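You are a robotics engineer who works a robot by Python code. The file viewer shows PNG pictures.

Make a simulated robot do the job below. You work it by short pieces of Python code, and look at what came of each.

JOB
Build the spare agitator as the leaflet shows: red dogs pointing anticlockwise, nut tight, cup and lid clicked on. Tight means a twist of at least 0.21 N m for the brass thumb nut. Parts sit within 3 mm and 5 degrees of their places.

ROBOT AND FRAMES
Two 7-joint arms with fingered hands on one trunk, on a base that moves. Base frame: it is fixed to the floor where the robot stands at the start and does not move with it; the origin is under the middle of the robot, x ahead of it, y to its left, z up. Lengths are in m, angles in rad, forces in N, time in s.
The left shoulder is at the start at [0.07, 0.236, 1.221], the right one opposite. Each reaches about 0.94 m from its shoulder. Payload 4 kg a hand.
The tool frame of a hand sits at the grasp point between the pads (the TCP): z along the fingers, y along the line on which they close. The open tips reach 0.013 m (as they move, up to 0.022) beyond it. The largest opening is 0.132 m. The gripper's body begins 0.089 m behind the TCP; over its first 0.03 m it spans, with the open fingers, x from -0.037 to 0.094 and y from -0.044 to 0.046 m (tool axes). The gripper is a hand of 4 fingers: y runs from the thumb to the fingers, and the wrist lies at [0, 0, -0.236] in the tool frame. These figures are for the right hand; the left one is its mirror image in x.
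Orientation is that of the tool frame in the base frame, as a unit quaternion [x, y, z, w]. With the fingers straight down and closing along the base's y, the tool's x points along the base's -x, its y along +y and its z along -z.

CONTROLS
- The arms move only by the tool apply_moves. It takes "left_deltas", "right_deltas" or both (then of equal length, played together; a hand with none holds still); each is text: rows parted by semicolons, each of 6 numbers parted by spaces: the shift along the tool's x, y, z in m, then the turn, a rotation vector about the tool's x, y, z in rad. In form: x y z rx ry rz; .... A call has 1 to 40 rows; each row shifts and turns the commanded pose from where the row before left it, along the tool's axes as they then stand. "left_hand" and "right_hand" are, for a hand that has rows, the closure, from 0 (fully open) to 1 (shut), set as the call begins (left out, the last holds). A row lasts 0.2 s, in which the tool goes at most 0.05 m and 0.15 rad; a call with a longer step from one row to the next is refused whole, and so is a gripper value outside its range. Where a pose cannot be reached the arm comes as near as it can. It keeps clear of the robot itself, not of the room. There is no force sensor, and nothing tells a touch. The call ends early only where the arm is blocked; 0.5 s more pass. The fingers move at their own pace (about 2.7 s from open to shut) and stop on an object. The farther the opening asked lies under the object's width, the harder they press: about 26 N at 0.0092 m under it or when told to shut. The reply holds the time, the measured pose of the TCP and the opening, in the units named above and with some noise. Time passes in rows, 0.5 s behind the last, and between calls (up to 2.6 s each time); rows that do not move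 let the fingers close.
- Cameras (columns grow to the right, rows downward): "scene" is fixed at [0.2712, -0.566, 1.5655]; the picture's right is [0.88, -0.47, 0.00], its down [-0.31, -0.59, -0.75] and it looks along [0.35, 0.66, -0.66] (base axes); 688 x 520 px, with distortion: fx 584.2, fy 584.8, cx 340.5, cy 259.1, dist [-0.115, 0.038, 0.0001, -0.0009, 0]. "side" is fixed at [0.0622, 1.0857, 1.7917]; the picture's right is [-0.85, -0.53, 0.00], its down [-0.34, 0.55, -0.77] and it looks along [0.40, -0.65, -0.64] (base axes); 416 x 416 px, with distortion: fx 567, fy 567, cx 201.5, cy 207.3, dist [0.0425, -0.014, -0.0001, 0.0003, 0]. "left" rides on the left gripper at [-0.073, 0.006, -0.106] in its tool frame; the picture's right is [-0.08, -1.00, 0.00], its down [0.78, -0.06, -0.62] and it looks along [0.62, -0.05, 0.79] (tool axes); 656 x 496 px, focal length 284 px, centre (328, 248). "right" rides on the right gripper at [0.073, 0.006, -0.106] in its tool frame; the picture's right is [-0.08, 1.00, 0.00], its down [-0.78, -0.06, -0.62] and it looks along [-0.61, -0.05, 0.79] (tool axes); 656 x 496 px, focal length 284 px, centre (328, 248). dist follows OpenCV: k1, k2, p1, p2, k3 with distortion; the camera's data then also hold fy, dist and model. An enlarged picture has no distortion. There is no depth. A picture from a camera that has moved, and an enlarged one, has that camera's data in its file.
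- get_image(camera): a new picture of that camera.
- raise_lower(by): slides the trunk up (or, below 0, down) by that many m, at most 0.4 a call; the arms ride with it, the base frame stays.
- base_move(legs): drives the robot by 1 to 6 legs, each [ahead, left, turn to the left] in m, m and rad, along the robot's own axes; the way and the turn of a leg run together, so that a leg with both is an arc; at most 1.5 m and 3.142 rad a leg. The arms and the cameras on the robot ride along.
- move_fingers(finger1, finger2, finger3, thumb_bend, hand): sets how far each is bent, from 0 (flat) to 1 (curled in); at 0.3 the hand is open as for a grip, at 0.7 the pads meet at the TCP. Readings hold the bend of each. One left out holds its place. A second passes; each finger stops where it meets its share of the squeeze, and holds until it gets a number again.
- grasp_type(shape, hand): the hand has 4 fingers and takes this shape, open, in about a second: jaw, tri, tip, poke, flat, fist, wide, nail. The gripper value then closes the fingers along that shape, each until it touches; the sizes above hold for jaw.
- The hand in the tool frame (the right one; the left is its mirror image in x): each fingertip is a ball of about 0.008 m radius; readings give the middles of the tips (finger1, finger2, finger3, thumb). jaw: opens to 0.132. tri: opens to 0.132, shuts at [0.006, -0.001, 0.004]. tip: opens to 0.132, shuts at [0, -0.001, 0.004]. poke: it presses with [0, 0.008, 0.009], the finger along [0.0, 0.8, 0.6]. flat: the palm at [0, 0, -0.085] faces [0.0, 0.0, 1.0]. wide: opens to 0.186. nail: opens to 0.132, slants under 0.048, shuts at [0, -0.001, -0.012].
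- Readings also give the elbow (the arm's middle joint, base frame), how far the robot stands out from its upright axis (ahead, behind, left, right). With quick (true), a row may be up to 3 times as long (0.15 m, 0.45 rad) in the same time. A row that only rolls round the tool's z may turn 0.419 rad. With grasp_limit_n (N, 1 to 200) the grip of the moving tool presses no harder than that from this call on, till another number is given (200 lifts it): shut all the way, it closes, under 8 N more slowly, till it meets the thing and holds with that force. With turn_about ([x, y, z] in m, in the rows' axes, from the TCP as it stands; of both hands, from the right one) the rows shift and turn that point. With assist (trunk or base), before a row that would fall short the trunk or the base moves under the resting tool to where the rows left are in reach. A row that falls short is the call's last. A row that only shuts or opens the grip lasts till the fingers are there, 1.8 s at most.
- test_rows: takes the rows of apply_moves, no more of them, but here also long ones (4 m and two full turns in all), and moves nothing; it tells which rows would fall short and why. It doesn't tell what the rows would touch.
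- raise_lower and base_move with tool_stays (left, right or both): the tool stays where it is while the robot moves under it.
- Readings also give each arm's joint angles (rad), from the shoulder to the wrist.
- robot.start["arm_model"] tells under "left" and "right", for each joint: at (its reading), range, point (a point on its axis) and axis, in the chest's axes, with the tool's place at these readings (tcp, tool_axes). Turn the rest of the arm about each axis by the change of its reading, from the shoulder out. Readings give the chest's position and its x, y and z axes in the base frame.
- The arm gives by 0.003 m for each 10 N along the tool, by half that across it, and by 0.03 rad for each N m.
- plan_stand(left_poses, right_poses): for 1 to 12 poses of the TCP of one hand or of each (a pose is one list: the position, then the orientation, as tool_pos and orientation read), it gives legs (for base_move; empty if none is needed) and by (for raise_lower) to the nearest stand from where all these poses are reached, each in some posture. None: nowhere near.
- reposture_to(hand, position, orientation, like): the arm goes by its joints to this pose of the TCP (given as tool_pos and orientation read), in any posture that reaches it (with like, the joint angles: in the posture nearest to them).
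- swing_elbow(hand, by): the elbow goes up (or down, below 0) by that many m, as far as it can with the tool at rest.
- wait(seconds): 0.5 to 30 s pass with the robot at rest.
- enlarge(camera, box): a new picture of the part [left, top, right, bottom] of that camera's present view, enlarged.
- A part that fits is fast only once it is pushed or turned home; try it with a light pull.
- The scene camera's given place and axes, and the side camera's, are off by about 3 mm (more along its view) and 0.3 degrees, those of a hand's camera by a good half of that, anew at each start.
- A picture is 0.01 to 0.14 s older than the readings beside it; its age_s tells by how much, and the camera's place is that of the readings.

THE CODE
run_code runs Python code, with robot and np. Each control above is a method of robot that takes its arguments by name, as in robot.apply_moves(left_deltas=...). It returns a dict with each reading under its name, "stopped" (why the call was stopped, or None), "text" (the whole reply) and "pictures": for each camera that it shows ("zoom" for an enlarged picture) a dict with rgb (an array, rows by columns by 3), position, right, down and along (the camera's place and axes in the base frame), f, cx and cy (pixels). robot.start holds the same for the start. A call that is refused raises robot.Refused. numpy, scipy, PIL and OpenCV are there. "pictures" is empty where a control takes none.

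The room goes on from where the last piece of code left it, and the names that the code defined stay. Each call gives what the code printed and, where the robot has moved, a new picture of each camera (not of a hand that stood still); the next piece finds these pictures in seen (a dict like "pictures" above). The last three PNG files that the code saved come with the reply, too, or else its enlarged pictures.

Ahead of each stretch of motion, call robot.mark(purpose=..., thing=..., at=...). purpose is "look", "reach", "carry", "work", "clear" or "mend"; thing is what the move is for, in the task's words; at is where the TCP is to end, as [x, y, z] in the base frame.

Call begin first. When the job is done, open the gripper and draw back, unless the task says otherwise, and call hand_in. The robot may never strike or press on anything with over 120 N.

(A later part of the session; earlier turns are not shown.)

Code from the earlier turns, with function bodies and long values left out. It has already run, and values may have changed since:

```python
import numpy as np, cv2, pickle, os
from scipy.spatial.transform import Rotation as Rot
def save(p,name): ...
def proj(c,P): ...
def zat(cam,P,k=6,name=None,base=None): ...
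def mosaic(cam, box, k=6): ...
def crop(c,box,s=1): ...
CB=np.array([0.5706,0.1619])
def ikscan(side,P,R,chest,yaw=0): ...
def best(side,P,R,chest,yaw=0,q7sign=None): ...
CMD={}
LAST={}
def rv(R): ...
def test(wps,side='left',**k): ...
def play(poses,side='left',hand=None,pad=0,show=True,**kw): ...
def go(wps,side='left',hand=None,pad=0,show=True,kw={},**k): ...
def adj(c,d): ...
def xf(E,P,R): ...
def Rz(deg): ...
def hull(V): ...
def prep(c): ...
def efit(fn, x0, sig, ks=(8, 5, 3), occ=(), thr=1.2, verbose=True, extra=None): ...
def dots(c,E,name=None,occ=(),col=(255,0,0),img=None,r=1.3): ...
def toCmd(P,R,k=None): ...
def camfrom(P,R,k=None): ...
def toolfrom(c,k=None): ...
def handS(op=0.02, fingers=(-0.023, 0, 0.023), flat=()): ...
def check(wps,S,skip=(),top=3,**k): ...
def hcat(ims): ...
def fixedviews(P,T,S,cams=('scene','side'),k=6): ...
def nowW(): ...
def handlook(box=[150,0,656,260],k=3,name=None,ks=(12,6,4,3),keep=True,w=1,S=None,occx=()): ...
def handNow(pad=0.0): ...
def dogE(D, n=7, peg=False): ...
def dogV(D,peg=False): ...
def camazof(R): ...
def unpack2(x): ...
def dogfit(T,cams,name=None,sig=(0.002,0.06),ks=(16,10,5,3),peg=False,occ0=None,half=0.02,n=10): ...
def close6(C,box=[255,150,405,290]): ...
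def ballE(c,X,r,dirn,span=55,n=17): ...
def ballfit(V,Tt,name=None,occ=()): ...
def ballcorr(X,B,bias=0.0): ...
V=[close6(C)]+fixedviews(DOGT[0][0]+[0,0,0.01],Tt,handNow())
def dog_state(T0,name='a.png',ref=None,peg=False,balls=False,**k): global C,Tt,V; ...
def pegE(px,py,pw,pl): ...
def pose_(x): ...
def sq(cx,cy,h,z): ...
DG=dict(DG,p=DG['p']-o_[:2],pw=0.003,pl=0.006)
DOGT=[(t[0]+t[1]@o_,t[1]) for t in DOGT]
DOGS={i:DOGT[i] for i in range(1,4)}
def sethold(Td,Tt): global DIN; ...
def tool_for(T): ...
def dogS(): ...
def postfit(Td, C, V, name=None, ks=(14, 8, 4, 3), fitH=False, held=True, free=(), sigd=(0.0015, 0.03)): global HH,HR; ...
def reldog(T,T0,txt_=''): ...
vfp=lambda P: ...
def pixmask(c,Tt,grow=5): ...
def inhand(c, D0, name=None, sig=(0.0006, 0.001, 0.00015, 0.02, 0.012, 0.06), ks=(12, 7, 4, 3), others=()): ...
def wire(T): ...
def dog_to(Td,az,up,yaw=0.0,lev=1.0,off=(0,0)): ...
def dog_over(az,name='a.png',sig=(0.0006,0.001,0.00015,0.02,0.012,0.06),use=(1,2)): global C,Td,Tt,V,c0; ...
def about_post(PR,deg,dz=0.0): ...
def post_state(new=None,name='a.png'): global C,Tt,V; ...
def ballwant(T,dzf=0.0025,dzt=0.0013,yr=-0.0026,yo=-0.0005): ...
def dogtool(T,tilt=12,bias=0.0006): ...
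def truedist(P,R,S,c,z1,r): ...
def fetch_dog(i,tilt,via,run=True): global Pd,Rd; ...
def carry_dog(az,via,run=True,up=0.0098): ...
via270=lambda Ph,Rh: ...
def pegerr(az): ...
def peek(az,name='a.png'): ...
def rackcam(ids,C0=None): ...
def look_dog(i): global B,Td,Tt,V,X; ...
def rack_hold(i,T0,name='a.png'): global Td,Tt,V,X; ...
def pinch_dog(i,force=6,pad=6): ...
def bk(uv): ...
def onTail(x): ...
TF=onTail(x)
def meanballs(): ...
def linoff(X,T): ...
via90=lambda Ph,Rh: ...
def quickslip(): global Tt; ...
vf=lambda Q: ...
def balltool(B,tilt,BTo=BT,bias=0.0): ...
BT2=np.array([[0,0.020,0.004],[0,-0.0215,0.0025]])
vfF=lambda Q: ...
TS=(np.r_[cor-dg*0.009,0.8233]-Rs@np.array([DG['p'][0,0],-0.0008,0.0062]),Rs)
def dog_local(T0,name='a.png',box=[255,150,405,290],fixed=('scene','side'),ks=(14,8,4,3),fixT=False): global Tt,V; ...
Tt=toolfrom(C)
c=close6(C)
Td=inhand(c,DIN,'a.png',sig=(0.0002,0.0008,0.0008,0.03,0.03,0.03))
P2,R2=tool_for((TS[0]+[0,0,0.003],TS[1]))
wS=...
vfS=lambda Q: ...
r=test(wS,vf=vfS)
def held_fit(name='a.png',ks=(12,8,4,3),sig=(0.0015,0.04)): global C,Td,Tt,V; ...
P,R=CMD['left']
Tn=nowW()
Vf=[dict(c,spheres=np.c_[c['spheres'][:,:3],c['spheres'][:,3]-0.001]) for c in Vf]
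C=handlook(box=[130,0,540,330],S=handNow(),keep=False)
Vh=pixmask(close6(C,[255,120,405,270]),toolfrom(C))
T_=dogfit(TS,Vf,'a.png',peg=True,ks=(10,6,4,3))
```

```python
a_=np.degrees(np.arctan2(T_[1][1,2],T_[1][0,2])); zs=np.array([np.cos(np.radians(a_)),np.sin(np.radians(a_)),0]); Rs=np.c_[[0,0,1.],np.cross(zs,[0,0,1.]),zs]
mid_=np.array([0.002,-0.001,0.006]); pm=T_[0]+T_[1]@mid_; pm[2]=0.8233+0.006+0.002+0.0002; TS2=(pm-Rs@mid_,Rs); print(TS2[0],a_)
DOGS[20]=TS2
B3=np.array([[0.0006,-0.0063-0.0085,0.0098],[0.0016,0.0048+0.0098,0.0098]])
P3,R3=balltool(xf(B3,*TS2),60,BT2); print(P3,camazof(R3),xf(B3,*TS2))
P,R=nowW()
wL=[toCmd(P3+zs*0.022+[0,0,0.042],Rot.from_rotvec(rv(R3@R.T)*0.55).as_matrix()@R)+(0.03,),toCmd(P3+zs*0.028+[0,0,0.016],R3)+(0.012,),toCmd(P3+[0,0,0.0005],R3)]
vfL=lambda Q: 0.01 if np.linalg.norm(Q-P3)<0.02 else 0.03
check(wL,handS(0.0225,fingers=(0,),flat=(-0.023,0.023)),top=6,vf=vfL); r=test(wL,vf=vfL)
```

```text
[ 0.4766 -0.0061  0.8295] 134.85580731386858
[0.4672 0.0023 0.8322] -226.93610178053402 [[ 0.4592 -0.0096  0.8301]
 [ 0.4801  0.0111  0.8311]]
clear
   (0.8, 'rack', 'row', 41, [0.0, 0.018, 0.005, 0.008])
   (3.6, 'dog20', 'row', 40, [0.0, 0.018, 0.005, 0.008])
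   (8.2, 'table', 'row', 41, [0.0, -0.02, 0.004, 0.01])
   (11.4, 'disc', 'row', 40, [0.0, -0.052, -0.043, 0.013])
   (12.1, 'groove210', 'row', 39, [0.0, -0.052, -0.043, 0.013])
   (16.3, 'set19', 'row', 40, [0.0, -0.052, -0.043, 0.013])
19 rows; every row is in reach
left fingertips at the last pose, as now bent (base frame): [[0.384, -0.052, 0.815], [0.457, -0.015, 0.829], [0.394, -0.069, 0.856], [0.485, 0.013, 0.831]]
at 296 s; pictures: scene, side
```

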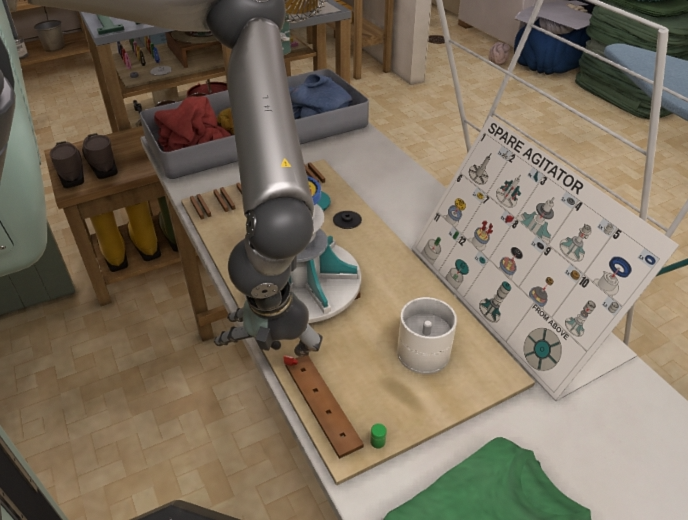

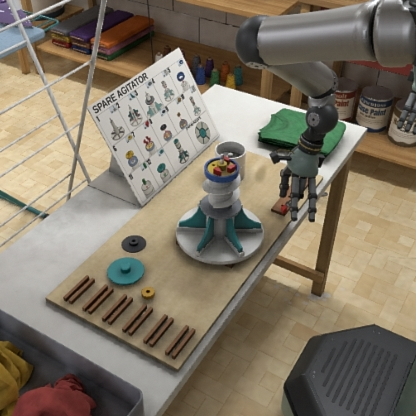

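```python
robot.mark(purpose='mend',thing='fallen red dog (take it by its sides)',at=P3.tolist())
go(wL,vf=vfL)
DOGS.pop(20)
Tn=nowW(); Vf=fixedviews(TS2[0],Tn,handNow()); Vf=[dict(c,spheres=np.c_[c['spheres'][:,:3],c['spheres'][:,3]-0.001]) for c in Vf]
C=handlook(box=[130,0,540,400],S=handNow(),keep=False,name='c.png'); Tt=toolfrom(C)
V=[pixmask(close6(C),Tt)]+Vf
T_=dogfit(TS2,V,'a.png',peg=True,ks=(10,6,4,3)); print('dog moved mm',((T_[0]-TS2[0])*1000).round(2),'deg',np.degrees(rv(T_[1]@TS2[1].T)).round(1))
X=ballfit(V,Tt,'b.png'); print('balls in dog frame',((X-TS2[0])@TS2[1]*1000).round(1)); ballcorr(X,xf(B3,*TS2));
```

```text
t 300.2 stopped None pos [0.4666 0.0005 0.832 ] err mm [-1.1 -1.5  0.2] mrad [ 9.  3. -3.] grip 0.0228 q [ 0.5   0.71 -2.01  1.63  0.73 -0.19 -0.83] chest [0.1113, -0.0507, 1.4466]
edge fit: [(114, 1.06)]
pnp corr [ 1.7387  0.1022 -0.5392] [-3.3426 -3.1178  2.3219] sd [0.53 0.38 0.15 0.86 0.99 1.83]
tool in W [0.4682 0.0014 0.8329] off cmd mm [ 1.1 -0.9  0.2] mrad [ 2.8 -0.7  0.4]
edge fit: [(82, 0.92), (130, 1.07), (0, None)]
dog moved mm [-0.21  0.25 -0.54] deg [-0.4  0.6  2.9]
edge fit: [(28, 0.81), (31, 1.45), (0, None)]
balls [[ 0.4566 -0.014   0.8298]
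 [ 0.4856  0.0138  0.8321]] r [0.0083 0.0097] tool frame [[ -0.8  19.1   4.3]
 [  0.4 -21.1   3.1]]
balls in dog frame [[  0.3 -19.8   8.5]
 [  2.6  20.3   7.8]]
ball corr mm [-1.45  0.9  -0.34] deg [-1.03  0.98  1.02]
at 300 s; pictures: scene, left, side, c.png, a.png, b.png
```

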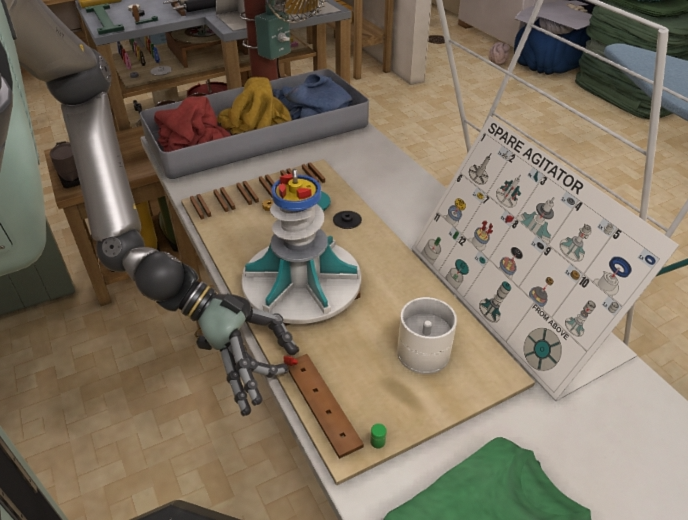

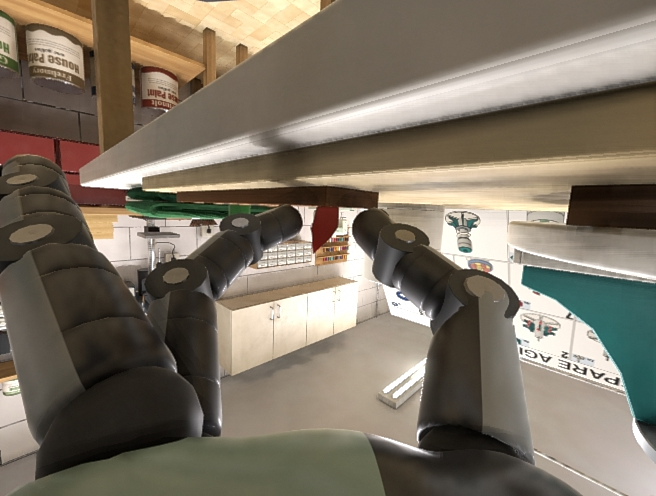

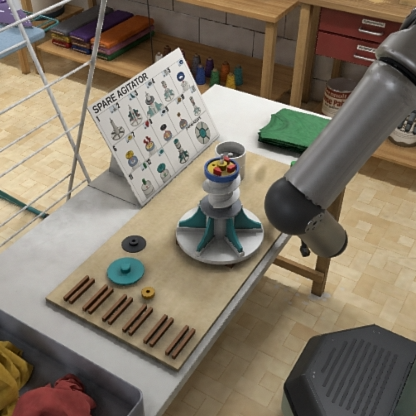

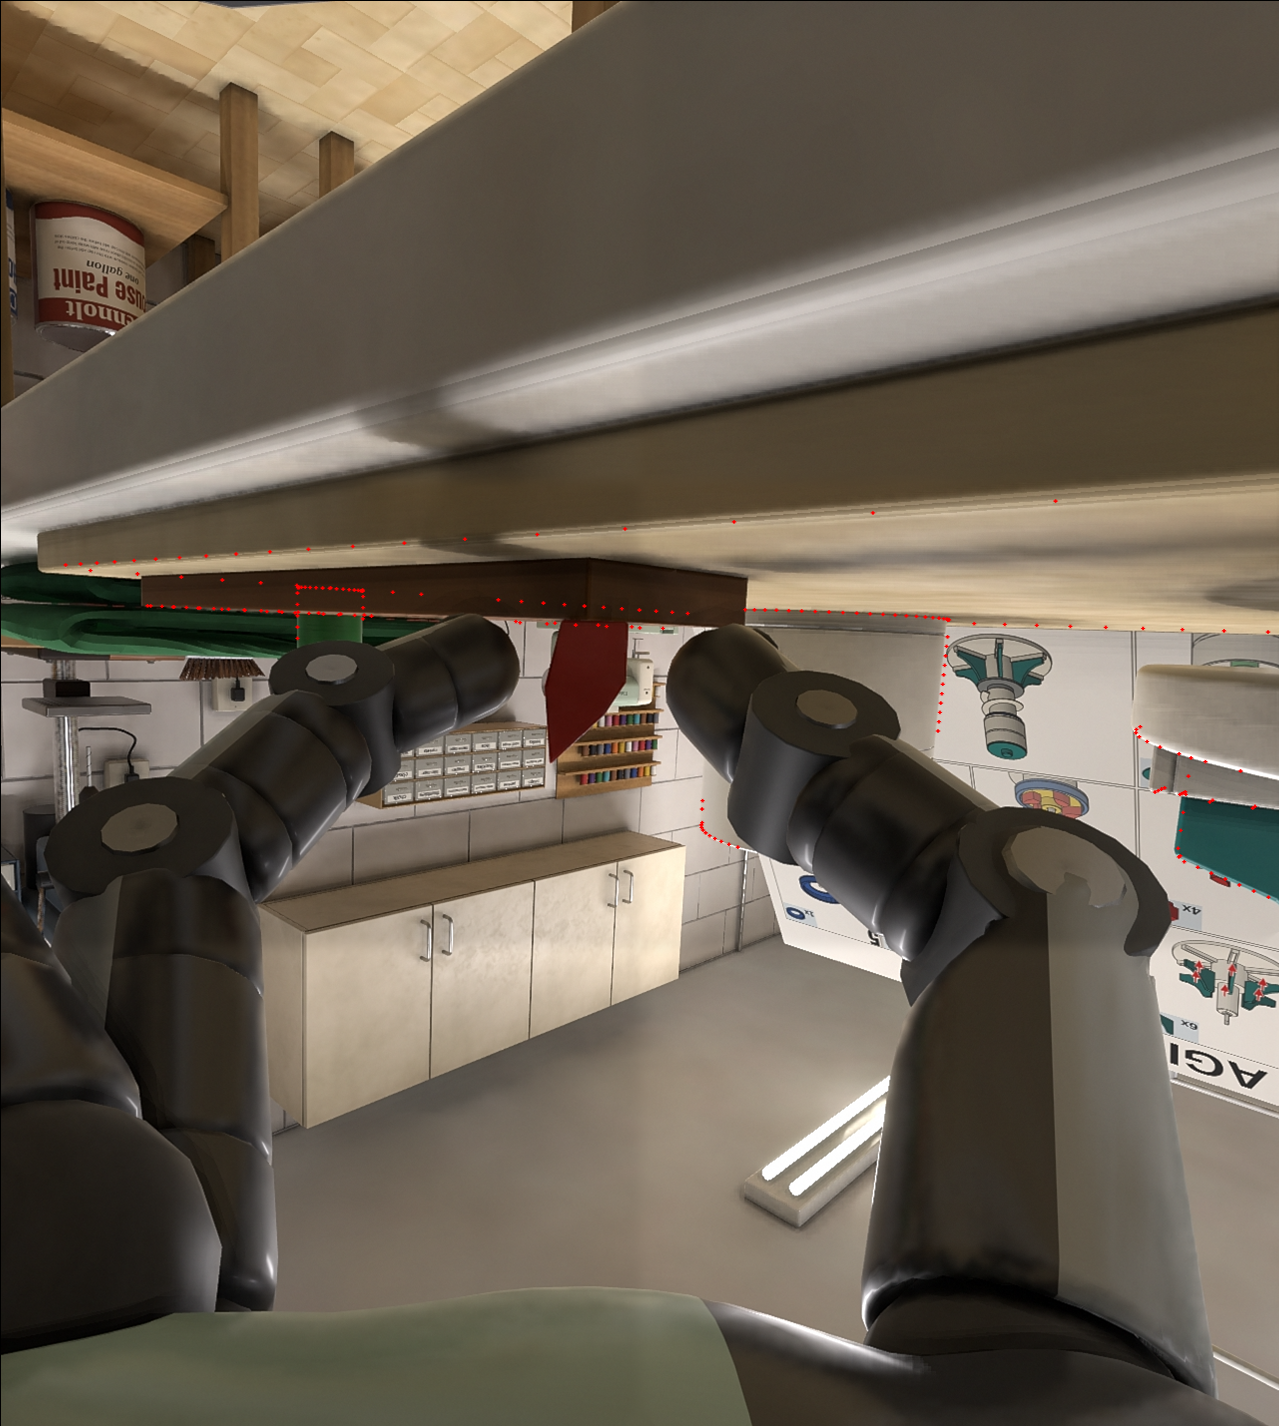

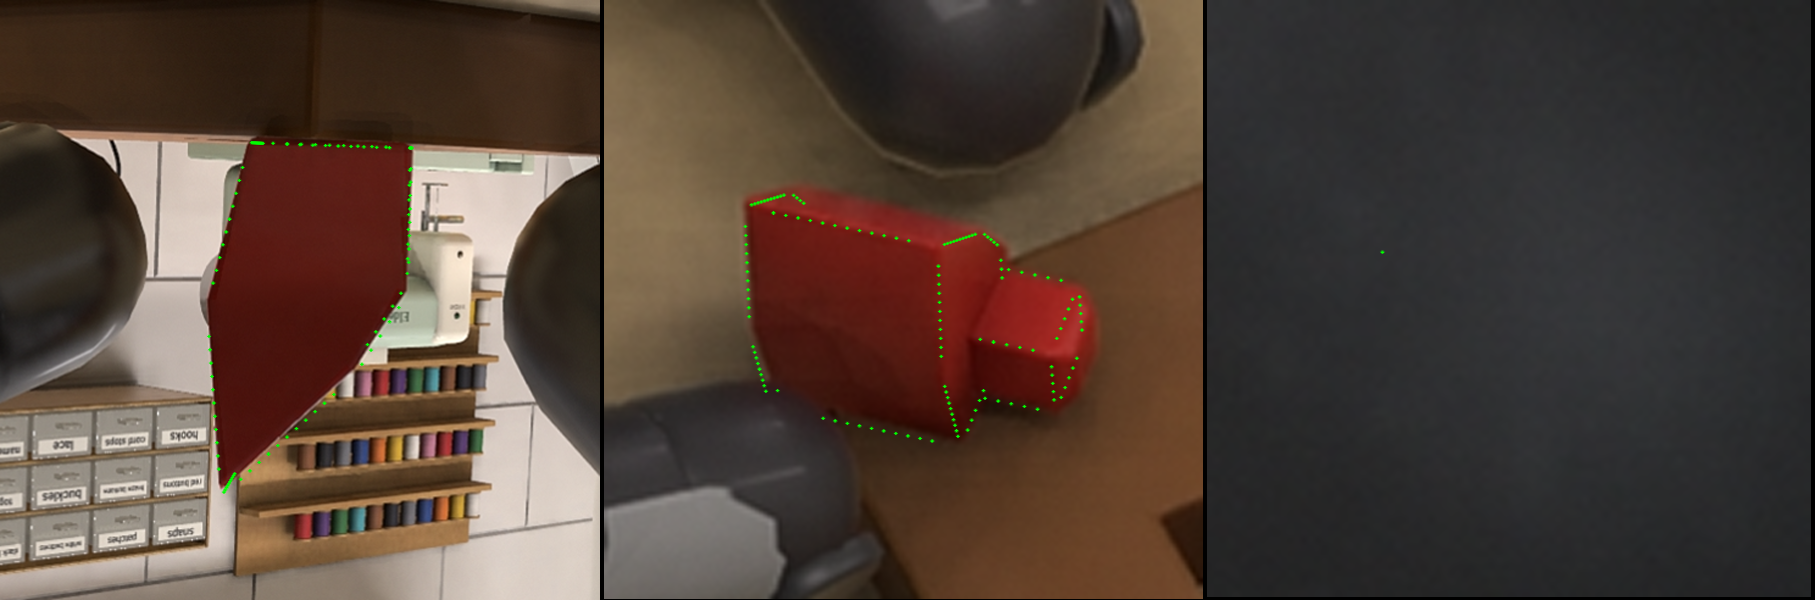

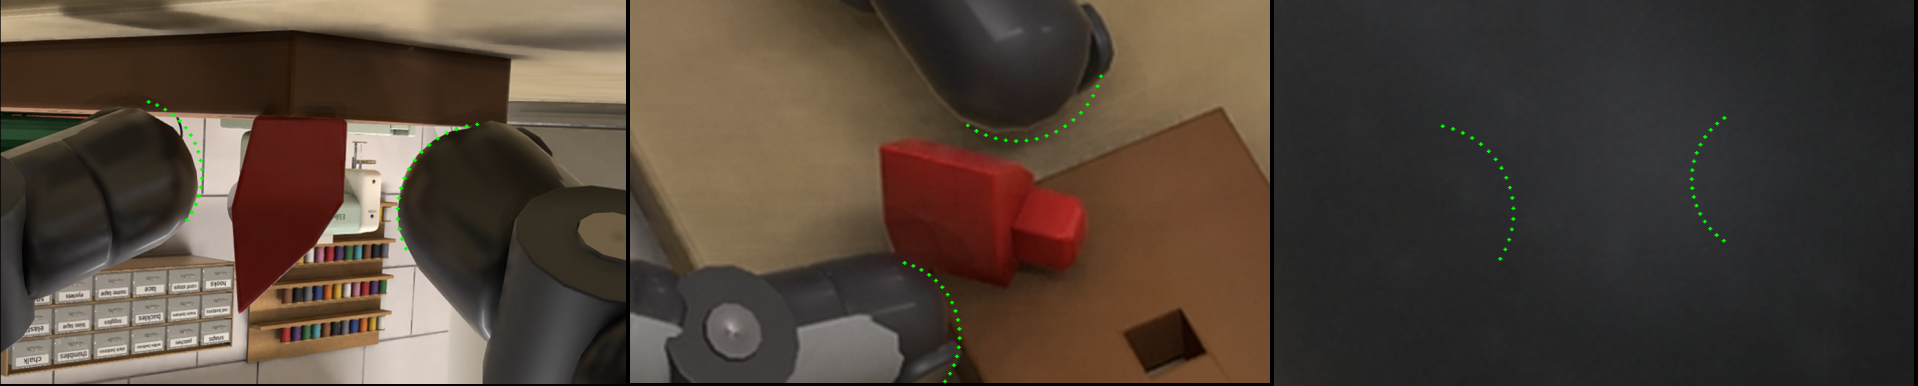

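```python
P,R=CMD['left']
play([(P+[-0.0010,-0.0002,-0.0008],R)],hand=1.0,pad=6,grasp_limit_n=5); print(LAST['left_fingertips'])
Tn=nowW(); Vf=fixedviews(TS2[0],Tn,handNow(),cams=('scene',)); Vf=[dict(c,spheres=np.c_[c['spheres'][:,:3],c['spheres'][:,3]-0.001]) for c in Vf]
C=handlook(box=[130,0,540,400],S=handNow(),keep=False); Tt=toolfrom(C)
V=[pixmask(close6(C),Tt)]+Vf
Td=dogfit(TS2,V,'a.png',peg=True,ks=(14,8,4,3)); print('dog moved mm',((Td[0]-TS2[0])*1000).round(2),'deg',np.degrees(rv(Td[1]@TS2[1].T)).round(1)); sethold(Td,Tt)
F=np.array(LAST['left_fingertips'])[[1,3]]; print('balls in dog frame',((xf(F,*Tt)-Td[0])@Td[1]*1000).round(1))
```

```text
t 302.0 stopped None pos [0.4652 0.0014 0.8315] err mm [-1.5 -0.4  0.5] mrad [ 9.  3. -3.] grip 0.0074 q [ 0.5   0.72 -2.01  1.63  0.73 -0.19 -0.83] chest [0.111, -0.0508, 1.4466]
[[-0.0233, 0.092, -0.0031], [0.0003, 0.0122, 0.0043], [0.0225, 0.0875, -0.0012], [-0.0005, -0.0135, 0.004]]
edge fit: [(111, 0.64)]
pnp corr [ 1.7089  0.3421 -0.1808] [-1.7699 -3.7345  3.3969] sd [0.55 0.31 0.17 0.73 0.93 1.49]
tool in W [0.467  0.0025 0.8327] off cmd mm [0.8 0.4 0.7] mrad [ 4.3 -1.3  1.5]
edge fit: [(55, 0.31), (101, 1.26)]
dog moved mm [-0.38  1.17 -0.8 ] deg [-1.5  1.3  6.5]
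balls in dog frame [[  1.4 -12.7   9.8]
 [  2.2  12.8   6.8]]
at 302 s; pictures: scene, left, side, a.png
```

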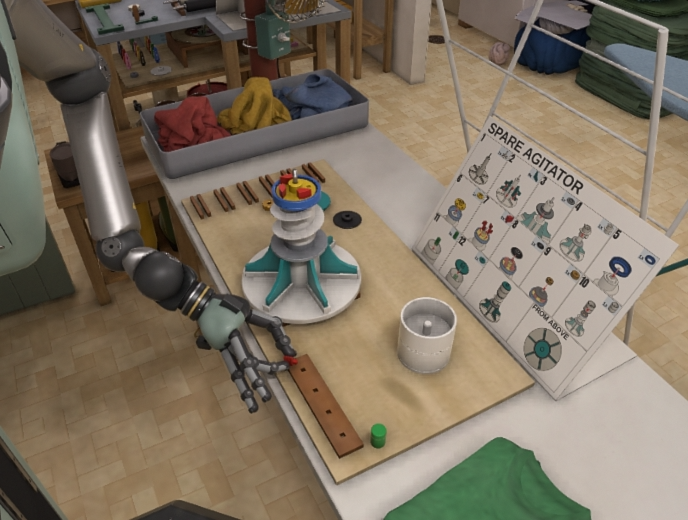

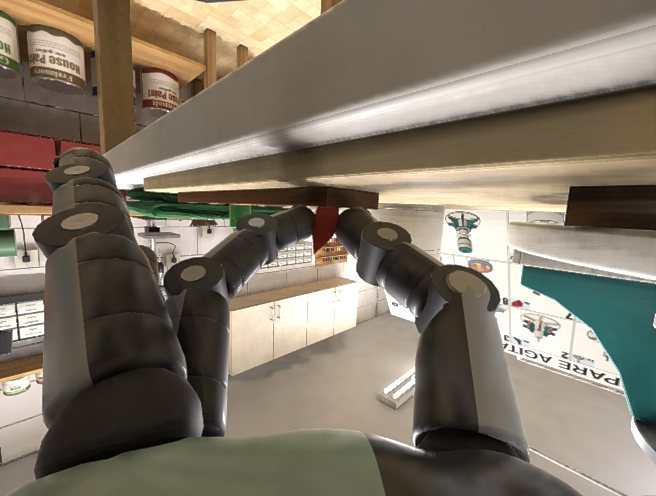

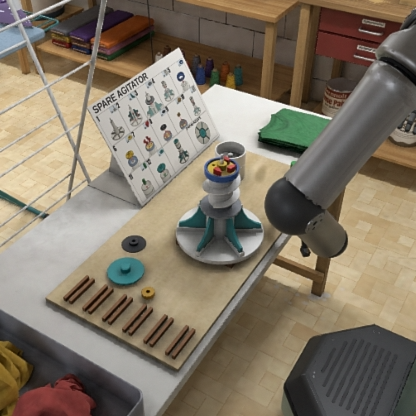

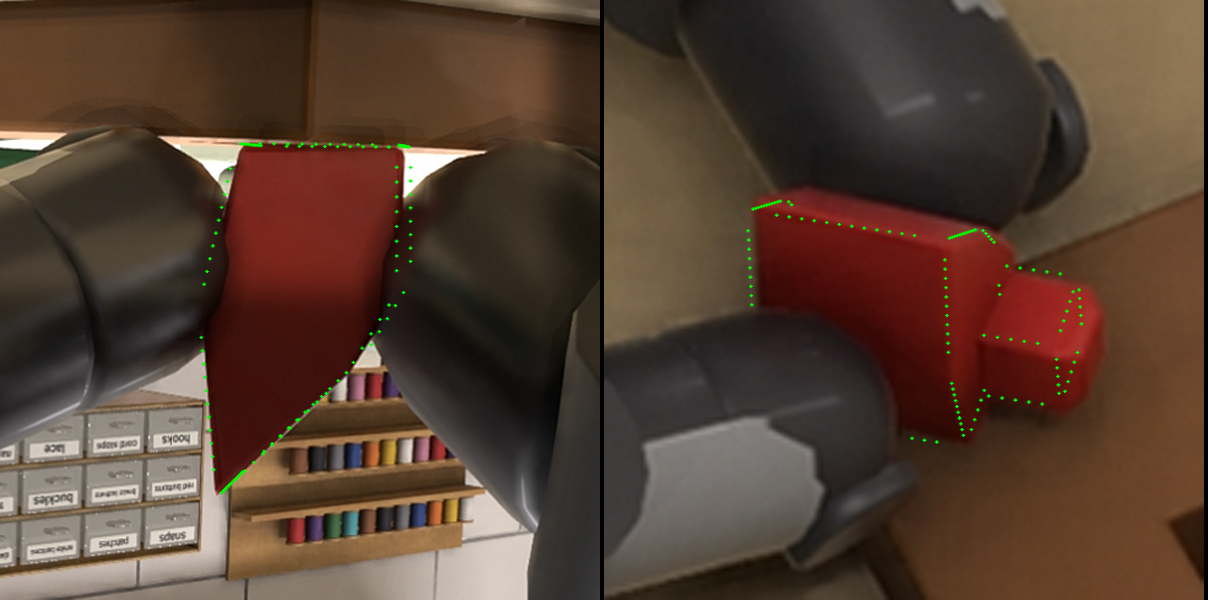

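```python
names=[k for k in globals() if k.startswith('lib')]
Pn,Rn=nowW(); print(Pn,camazof(Rn),TS2,LAST['left_joint angles'],LAST['left_fingertips'])
a=zat('scene',TS2[0],k=6); b=zat('side',TS2[0],k=6); l=robot.get_image(camera='left')['pictures']['left']
save(hcat([np.asarray(a['rgb']),np.asarray(b['rgb'])]),'a.png'); save(l,'b.png'); save(robot.get_image(camera='scene')['pictures']['scene'],'c.png')
```

```text
[0.465  0.0018 0.8323] -227.05413899890337 (array([ 0.4766, -0.0061,  0.8295]), array([[ 0.    ,  0.7089, -0.7053],
       [ 0.    ,  0.7053,  0.7089],
       [ 1.    , -0.    ,  0.    ]])) [0.503, 0.716, -2.014, 1.634, 0.733, -0.188, -0.827] [[-0.0233, 0.092, -0.0031], [0.0003, 0.0122, 0.0043], [0.0225, 0.0875, -0.0012], [-0.0005, -0.0135, 0.004]]
at 302 s; pictures: a.png, b.png, c.png
```

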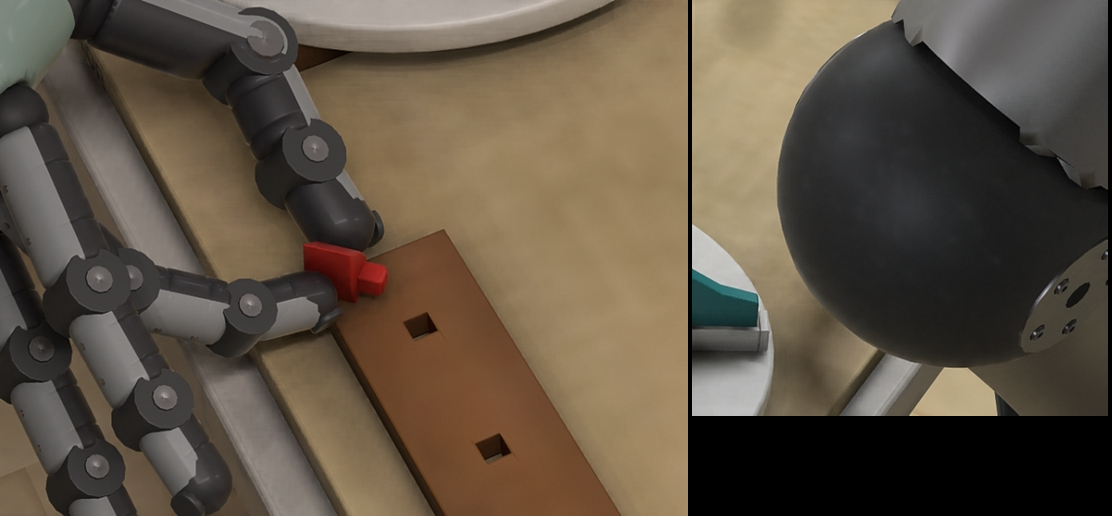

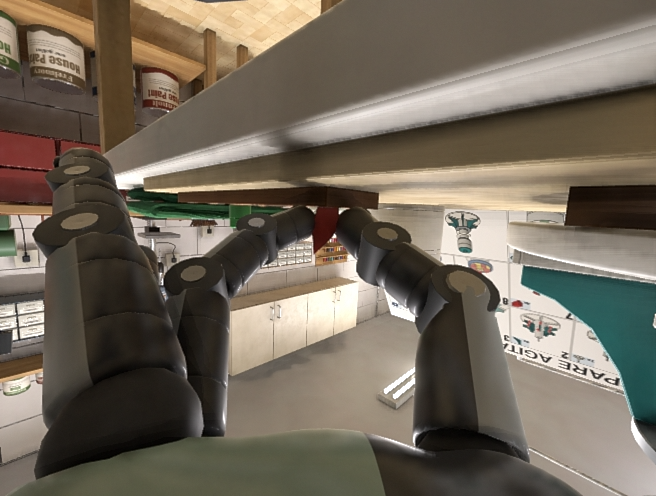

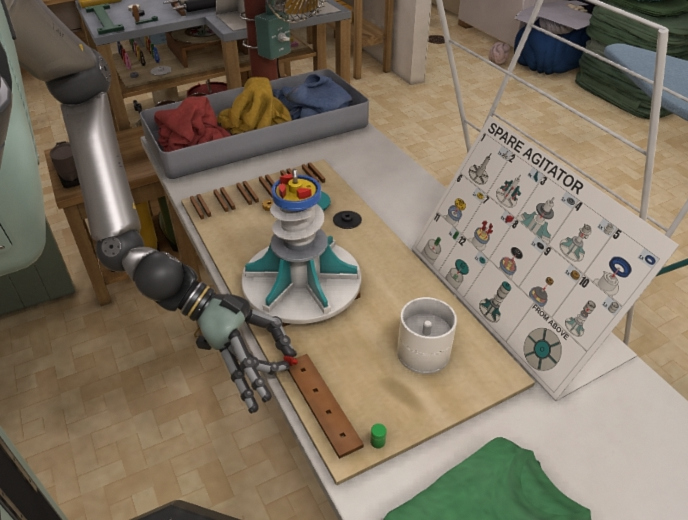

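```python
print(Tt[0],camazof(Tt[1]))
DIN_fit=DIN
sethold((TS2[0]+[0,0,0.0005],TS2[1]),Tt); print(DIN[0]*1000,np.degrees(rv(DIN_fit[1].T@DIN[1])))
RK=(np.array([0.4855,-0.0693,0.8233]),Rz(90))
Ph,Rh=tool_for((RK[0]+[0,0,0.017],RK[1])); P,R=nowW(); print(Ph,camazof(Rh),Rh[:,2])
Rm=R@Rot.from_rotvec(0.5*rv(R.T@Rh)).as_matrix(); print(np.degrees(np.linalg.norm(rv(R.T@Rh))),camazof(Rm),Rm[:,2])
Pc,Rc=CMD['left']
wL=[(Pc+[0,0,0.014],Rc,0.003),(Pc+[0,0,0.03],Rc,0.012),toCmd(np.array([0.478,-0.03,0.885]),Rm)+(0.03,),toCmd(Ph+[0,0,0.018],Rh)+(0.008,),toCmd(Ph,Rh)]
vfL2=lambda Q: 0.012 if np.linalg.norm(Q-Ph)<0.02 else (0.007 if np.linalg.norm(Q-P)<0.011 else 0.04)
ps=check(wL,np.vstack([handNow(),dogS()]),top=6,vf=vfL2,w=0.12); r=test(wL,vf=vfL2,w=0.12)
print(LAST['chest position'])
for p in ps[::4]: print(p[0],round(camazof(p[1])%360),best('left',*p,LAST['chest position']))
```

```text
[0.467  0.0025 0.8327] -226.855313396157
[ 4.1506 -1.1558 12.4608] [-6.5095  0.1785 -1.9865]
[ 0.4863 -0.0666  0.8532] -91.13564370411468 [ 0.0158 -0.503  -0.8641]
148.71354634921062 -159.99950038080635 [ 0.4285 -0.377  -0.8211]
clear
   (4.8, 'rack', 'row', 0, [-0.0, -0.014, 0.004, 0.01])
   (14.9, 'table', 'row', 0, [-0.0, -0.014, 0.004, 0.01])
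   (16.1, 'dog190', 'row', 55, [0.0, 0.0, -0.236, 0.045])
   (17.0, 'disc', 'row', 0, [-0.0, -0.047, -0.041, 0.013])
   (20.8, 'groove210', 'row', 1, [-0.0, -0.042, -0.053, 0.013])
   (24.8, 'set19', 'row', 0, [-0.0, -0.047, -0.041, 0.013])
27 rows; every row is in reach
left fingertips at the last pose, as now bent (base frame): [[0.578, -0.088, 0.869], [0.499, -0.07, 0.849], [0.576, -0.049, 0.845], [0.474, -0.069, 0.849]]
[0.111, -0.0508, 1.4466]
[0.4667 0.0018 0.8335] 133 (array([ 0.2997,  0.7626, -1.6942,  1.6535,  0.5643, -0.1107, -0.95  ]), np.float64(0.8597356852042803))
[ 0.469  -0.0044  0.8654] 143 (array([ 0.3773,  0.7926, -1.7619,  1.8248,  0.5927, -0.3389, -0.75  ]), np.float64(0.6885100382797666))
[ 0.4733 -0.0162  0.8739] 166 (array([ 0.5892,  0.7331, -1.9399,  1.922 ,  0.5637, -0.6723, -0.2   ]), np.float64(0.5912470102489022))
[ 0.4776 -0.028   0.882 ] 194 (array([-0.4413,  0.172 , -0.417 ,  1.9822, -0.1932, -0.8796, -0.6   ]), np.float64(0.5310302657688317))
[ 0.4809 -0.041   0.88  ] 224 (array([-0.0642,  0.4294, -0.6983,  1.9275, -0.5758, -0.9899,  0.6   ]), np.float64(0.585744160987691))
[ 0.484  -0.0544  0.875 ] 250 (array([ 0.6095,  0.5992, -1.3801,  1.8226, -0.7463, -0.6503,  1.8   ]), np.float64(0.6906443864001468))
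[ 0.4869 -0.0669  0.8641] 269 (array([ 0.7434,  0.5731, -1.5167,  1.6961, -0.718 , -0.3705,  2.25  ]), np.float64(0.748097302374496))
at 302 s; pictures: scene, side
```

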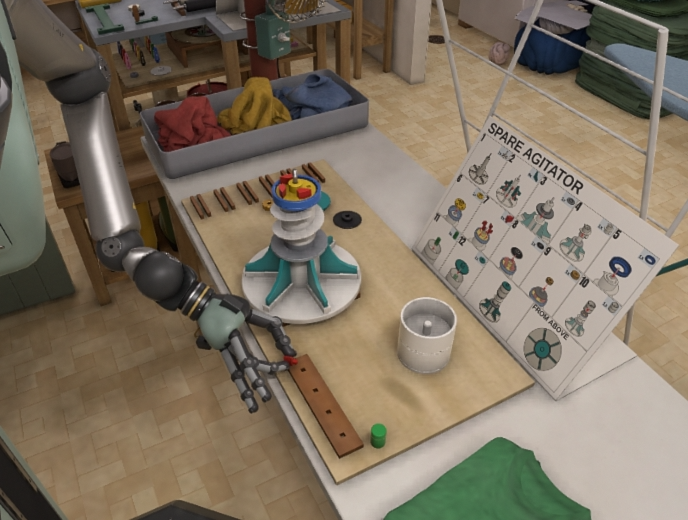

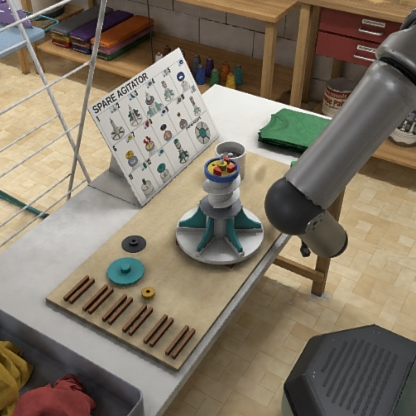

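```python
ch=np.array(LAST['chest position'])
def elbow_of(q,ch):
    S=ch+[0.0668,0.2355,0]; U=Rot.from_euler('YXZ',[-q[0],q[1],q[2]]).as_matrix(); return S+U@np.array([0.032,0,-0.3473])
print(elbow_of(LAST['left_joint angles'],ch),[ (k,v) for k,v in LAST.items() if 'elbow' in k])
for p in ps[::4]+[ps[-1]]:
    q,m=ikscan('left',*p,ch); wr=p[0]-0.236*p[1][:,2]; k=m>0.25
    d=[min(np.linalg.norm(wr+t*(elbow_of(x,ch)-wr)-np.r_[CB,1.04]) for t in np.linspace(0,1,20)) for x in q[k]]
    print(wr.round(3),np.round([min(d),max(d)],3))
```

```text
[0.3012 0.3908 1.1938] [('left_elbow', [0.3031, 0.3932, 1.1972]), ('right_elbow', [0.1316, -0.6314, 1.4512])]
[0.326 0.15  0.952] [0.245 0.261]
[0.326 0.128 0.998] [0.24  0.251]
[0.34  0.09  1.036] [0.227 0.242]
[0.37  0.063 1.071] [0.205 0.226]
[0.409 0.047 1.087] [0.185 0.204]
[0.45  0.044 1.087] [0.16  0.175]
[0.483 0.052 1.068] [0.13  0.144]
[0.483 0.052 1.056] [0.125 0.142]
at 302 s; pictures: none, as the robot has not moved
```

```python
robot.mark(purpose='mend',thing='red dog (fallen): stand it in a rack hole for a new grip',at=tool_for(RK)[0].tolist())
go(wL,vf=vfL2,w=0.12); print(LAST['left_fingertips'])
held_fit(ks=(16,10,5,3),sig=(0.0015,0.07)); reldog(Td,RK)
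```

```text
t 307.7 stopped None pos [ 0.4868 -0.0678  0.8529] err mm [-0.1 -0.9  0.6] mrad [ 0.  5. -2.] grip 0.0072 q [ 0.34  0.46 -0.94  1.62 -0.98 -0.57  1.93] chest [0.1115, -0.0516, 1.4477]
[[-0.023, 0.0917, -0.0037], [0.0003, 0.0122, 0.0043], [0.0228, 0.0823, 0.0005], [-0.0005, -0.0135, 0.004]]
edge fit: [(52, 0.28)]
pnp corr [ 0.0131  0.7992 -0.1021] [ 1.0341 -0.9896  1.2443] sd [0.43 0.52 0.28 2.48 2.63 0.95]
tool in W [ 0.4864 -0.0664  0.8536] off cmd mm [0.1 0.2 0.4] mrad [ 1.3  2.2 -0.1]
edge fit: [(60, 0.49), (95, 0.44), (31, 0.89)]
slip [-0.45  1.11  1.09] [-2.5 -0.2  1.5]
 foot (fwd,inward,up) mm [-0.71 -1.14 16.72] peg end [-0.69 -1.39 10.73] roll,pitch,yaw deg [-2.4 -0.2  1.5] sd [0.04 0.05 0.18 6.4  6.36 4.64]
at 308 s; pictures: scene, left, side, a.png
```

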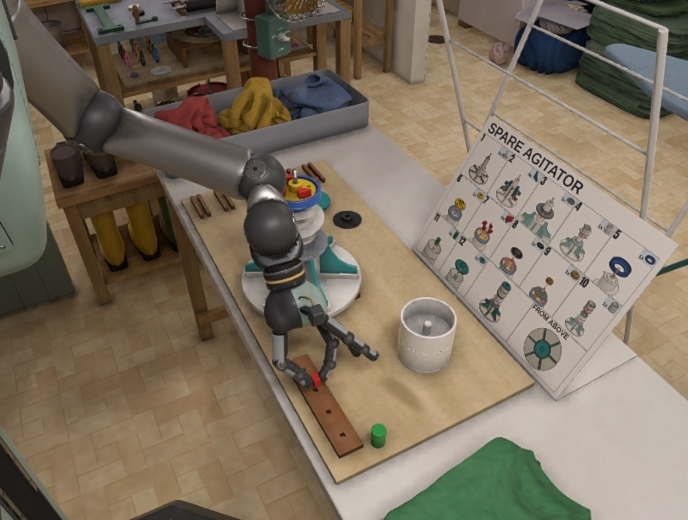

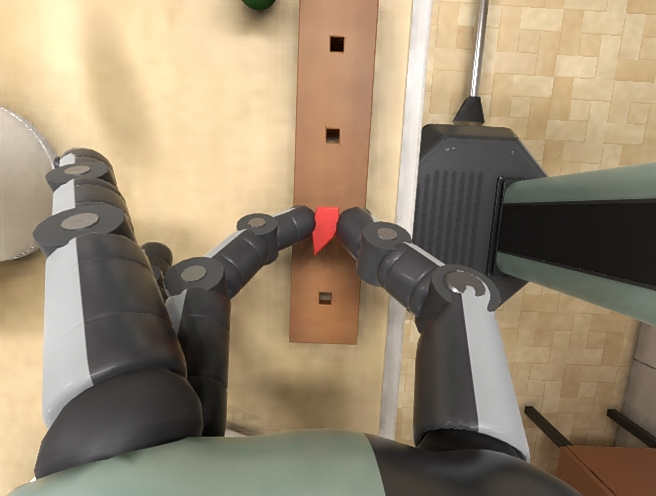

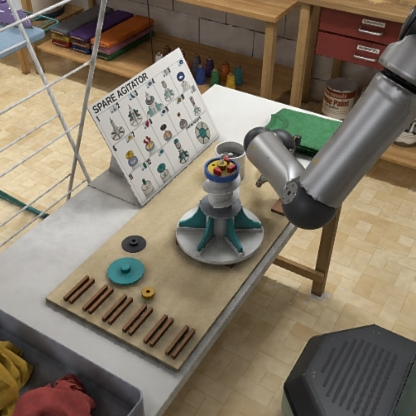

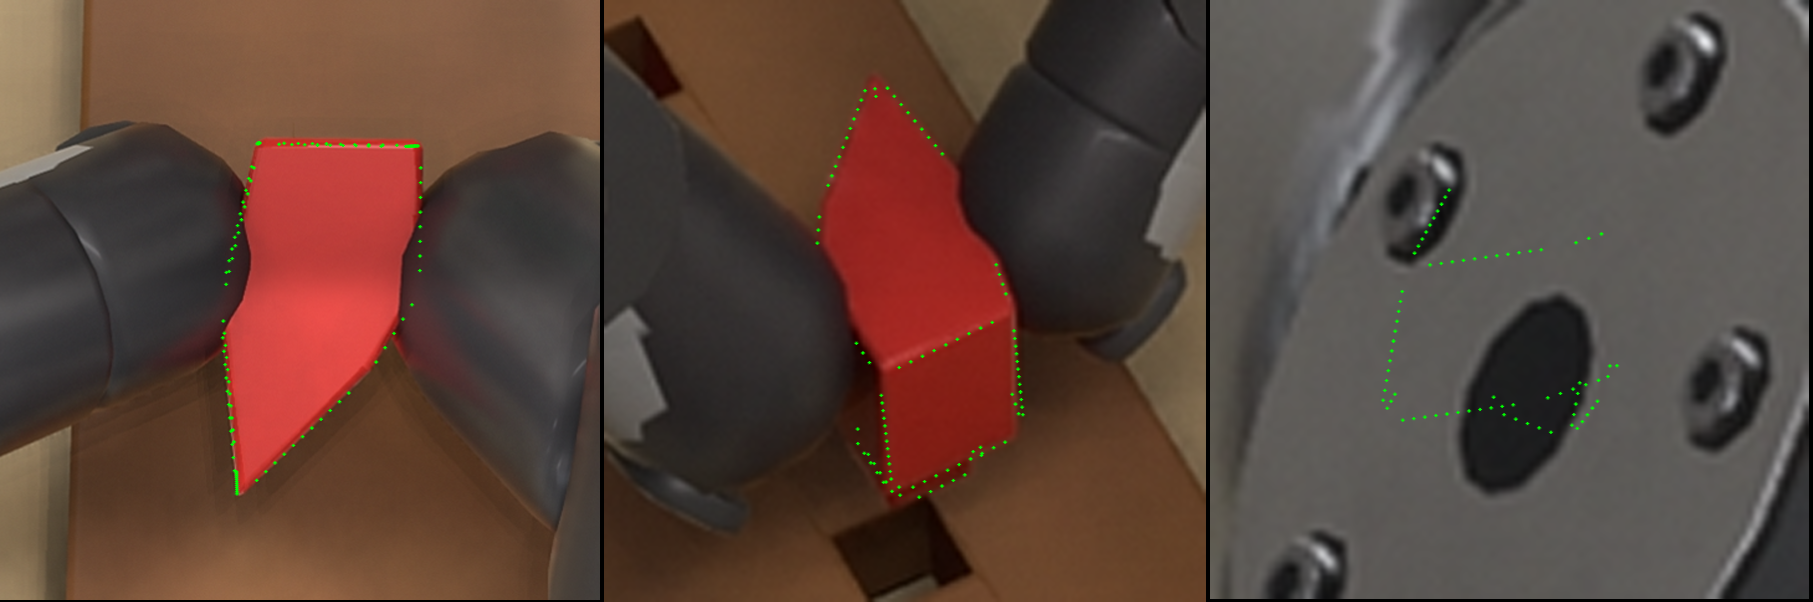

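```python
HOLES=[(0.48551+(DOGT[i][0][0]-DOGT[0][0][0]),DOGT[i][0][1]) for i in range(4)]; print(HOLES)
def rack_reg(T0,name='a.png',box=[270,20,385,320],sig=(0.0015,0.06),ks=(10,6,4,3)):
    global Td,Tt,V
    Tn=nowW(); c=dict(mosaic('left',box,k=6)); prep(c); c.update(camfrom(*Tn)); c=pixmask(c,Tn)
    E=np.vstack([sq(x,y,0.00352,0.8233) for x,y in HOLES]); oc=[hull(xf(v,*T0))+[0,0,0,-0.001] for v in dogV(DG,True)]
    x=efit(lambda x:[(adj(c,x),E)],np.zeros(6),[0.001]*3+[0.002]*3,(16,8,4,3),oc); c=adj(c,x); Tt=toolfrom(c); print('tool',Tt[0],'off cmd',((Tt[0]-Tn[0])*1000).round(1))
    s=fixedviews(T0[0]-[0,0.01,0],Tt,handNow(),cams=('scene',))[0]; s=dict(s,spheres=np.c_[s['spheres'][:,:3],s['spheres'][:,3]-0.0015])
    x=efit(lambda x:[(adj(s,np.r_[x,0,0,0]),E)],np.zeros(3),[0.0005]*3,(6,4,3),oc); print('scene shift',(x*1000).round(2)); s=adj(s,np.r_[x,0,0,0])
    V=[c,s]; Td=dogfit(T0,V,name,peg=True,ks=ks,sig=sig); sethold(Td,Tt)
RK=(np.r_[HOLES[1],0.8233],Rz(90))
rack_reg(Td); reldog(Td,RK); X=ballfit(V,Tt,'b.png'); print('balls in dog frame',((X-Td[0])@Td[1]*1000).round(1))
```

```text
[(np.float64(0.48551), np.float64(-0.02444386196592713)), (np.float64(0.48537986562943863), np.float64(-0.06917328477236268)), (np.float64(0.4853129728840008), np.float64(-0.11402869683241798)), (np.float64(0.48520537815188414), np.float64(-0.15884660597505348))]
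edge fit: [(72, 0.44)]
tool [ 0.4865 -0.0663  0.8536] off cmd [ 0.2  1.1 -0.1]
edge fit: [(54, 0.13)]
scene shift [0.03 0.2  0.13]
edge fit: [(56, 0.43), (97, 0.65)]
 foot (fwd,inward,up) mm [-1.14 -1.32 17.63] peg end [-1.16 -1.63 11.64] roll,pitch,yaw deg [-3.   0.2  1.3] sd [0.05 0.04 0.19 5.45 6.46 5.  ]
edge fit: [(23, 1.24), (24, 0.82)]
balls [[ 0.4995 -0.0686  0.8511]
 [ 0.4727 -0.0671  0.851 ]] r [0.0083 0.0099] tool frame [[ -0.4  13.    3.5]
 [  0.1 -13.8   2.5]]
balls in dog frame [[  1.4 -13.3   9.5]
 [  3.4  13.4  10.8]]
at 308 s; pictures: a.png, b.png
```

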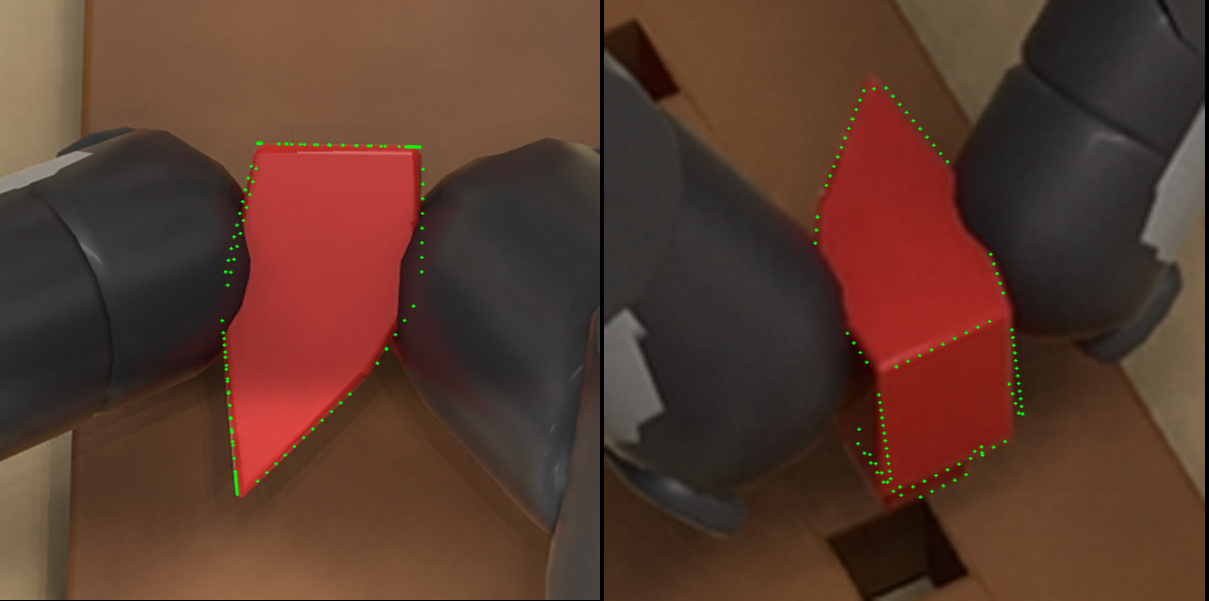

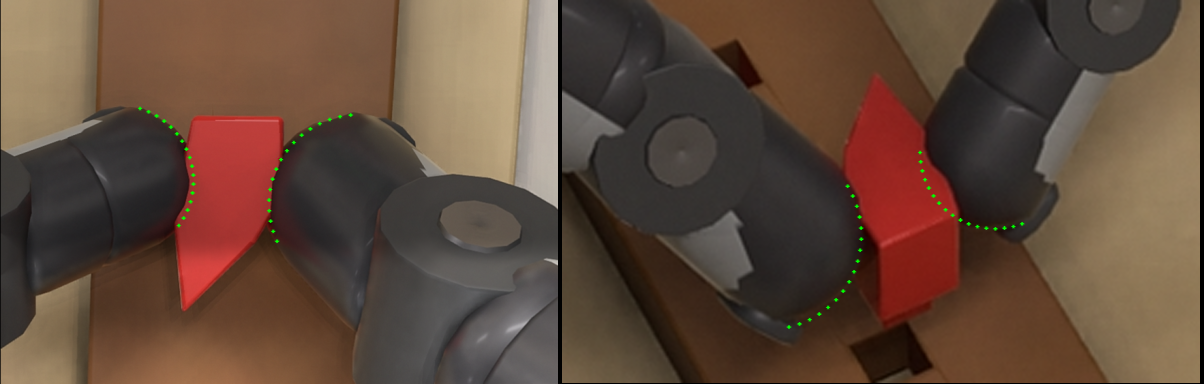

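```python
s=V[1]; m=Td[0]+[0,0,0.003]; u=proj(s,m)[0]; h=0.016*s['f']/np.linalg.norm(m-s['position']); cc=crop(s,[u[0]-h,u[1]-h*1.1,u[0]+h,u[1]+h*1.1],400/h)
im=np.clip((np.asarray(cc['rgb'])/255.)**0.6*255,0,255).astype(np.uint8)
outs=[]
for roll in (-2,0,2,4):
    R_=Td[1]@Rot.from_euler('x',roll,degrees=True).as_matrix(); pv=np.array([0,0,0.013]); T0=(Td[0]+Td[1]@pv-R_@pv,R_)
    T=dogfit(T0,V,None,peg=True,ks=(5,4,3,2),sig=(0.001,0.04)); reldog(T,RK,f'{roll}'); outs.append(T)
oc=[hull(xf(v,*outs[2])) for v in dogV(DG,True)]
save(hcat([im,dots(dict(cc,rgb=im,spheres=None),xf(dogE(DG,10,True),*outs[2]),None,oc,col=(0,255,0))]),'a.png')
```

```text
edge fit: [(55, 0.4), (83, 0.55)]
-2 foot (fwd,inward,up) mm [-1.14 -1.33 17.65] peg end [-1.16 -1.64 11.66] roll,pitch,yaw deg [-3.   0.2  1.3] sd [0.05 0.04 0.18 5.38 6.37 5.05]
edge fit: [(55, 0.4), (83, 0.55)]
0 foot (fwd,inward,up) mm [-1.14 -1.33 17.65] peg end [-1.16 -1.64 11.66] roll,pitch,yaw deg [-3.   0.2  1.3] sd [0.05 0.04 0.18 5.38 6.38 5.05]
edge fit: [(48, 0.41), (96, 0.36)]
2 foot (fwd,inward,up) mm [-1.17 -0.61 17.7 ] peg end [-1.2  -0.58 11.7 ] roll,pitch,yaw deg [0.3 0.3 1.3] sd [0.04 0.04 0.18 5.39 7.34 4.65]
edge fit: [(47, 0.41), (96, 0.32)]
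4 foot (fwd,inward,up) mm [-1.17 -0.61 17.7 ] peg end [-1.21 -0.57 11.71] roll,pitch,yaw deg [0.4 0.3 1.3] sd [0.04 0.04 0.18 5.37 7.51 4.78]
at 308 s; pictures: a.png
```

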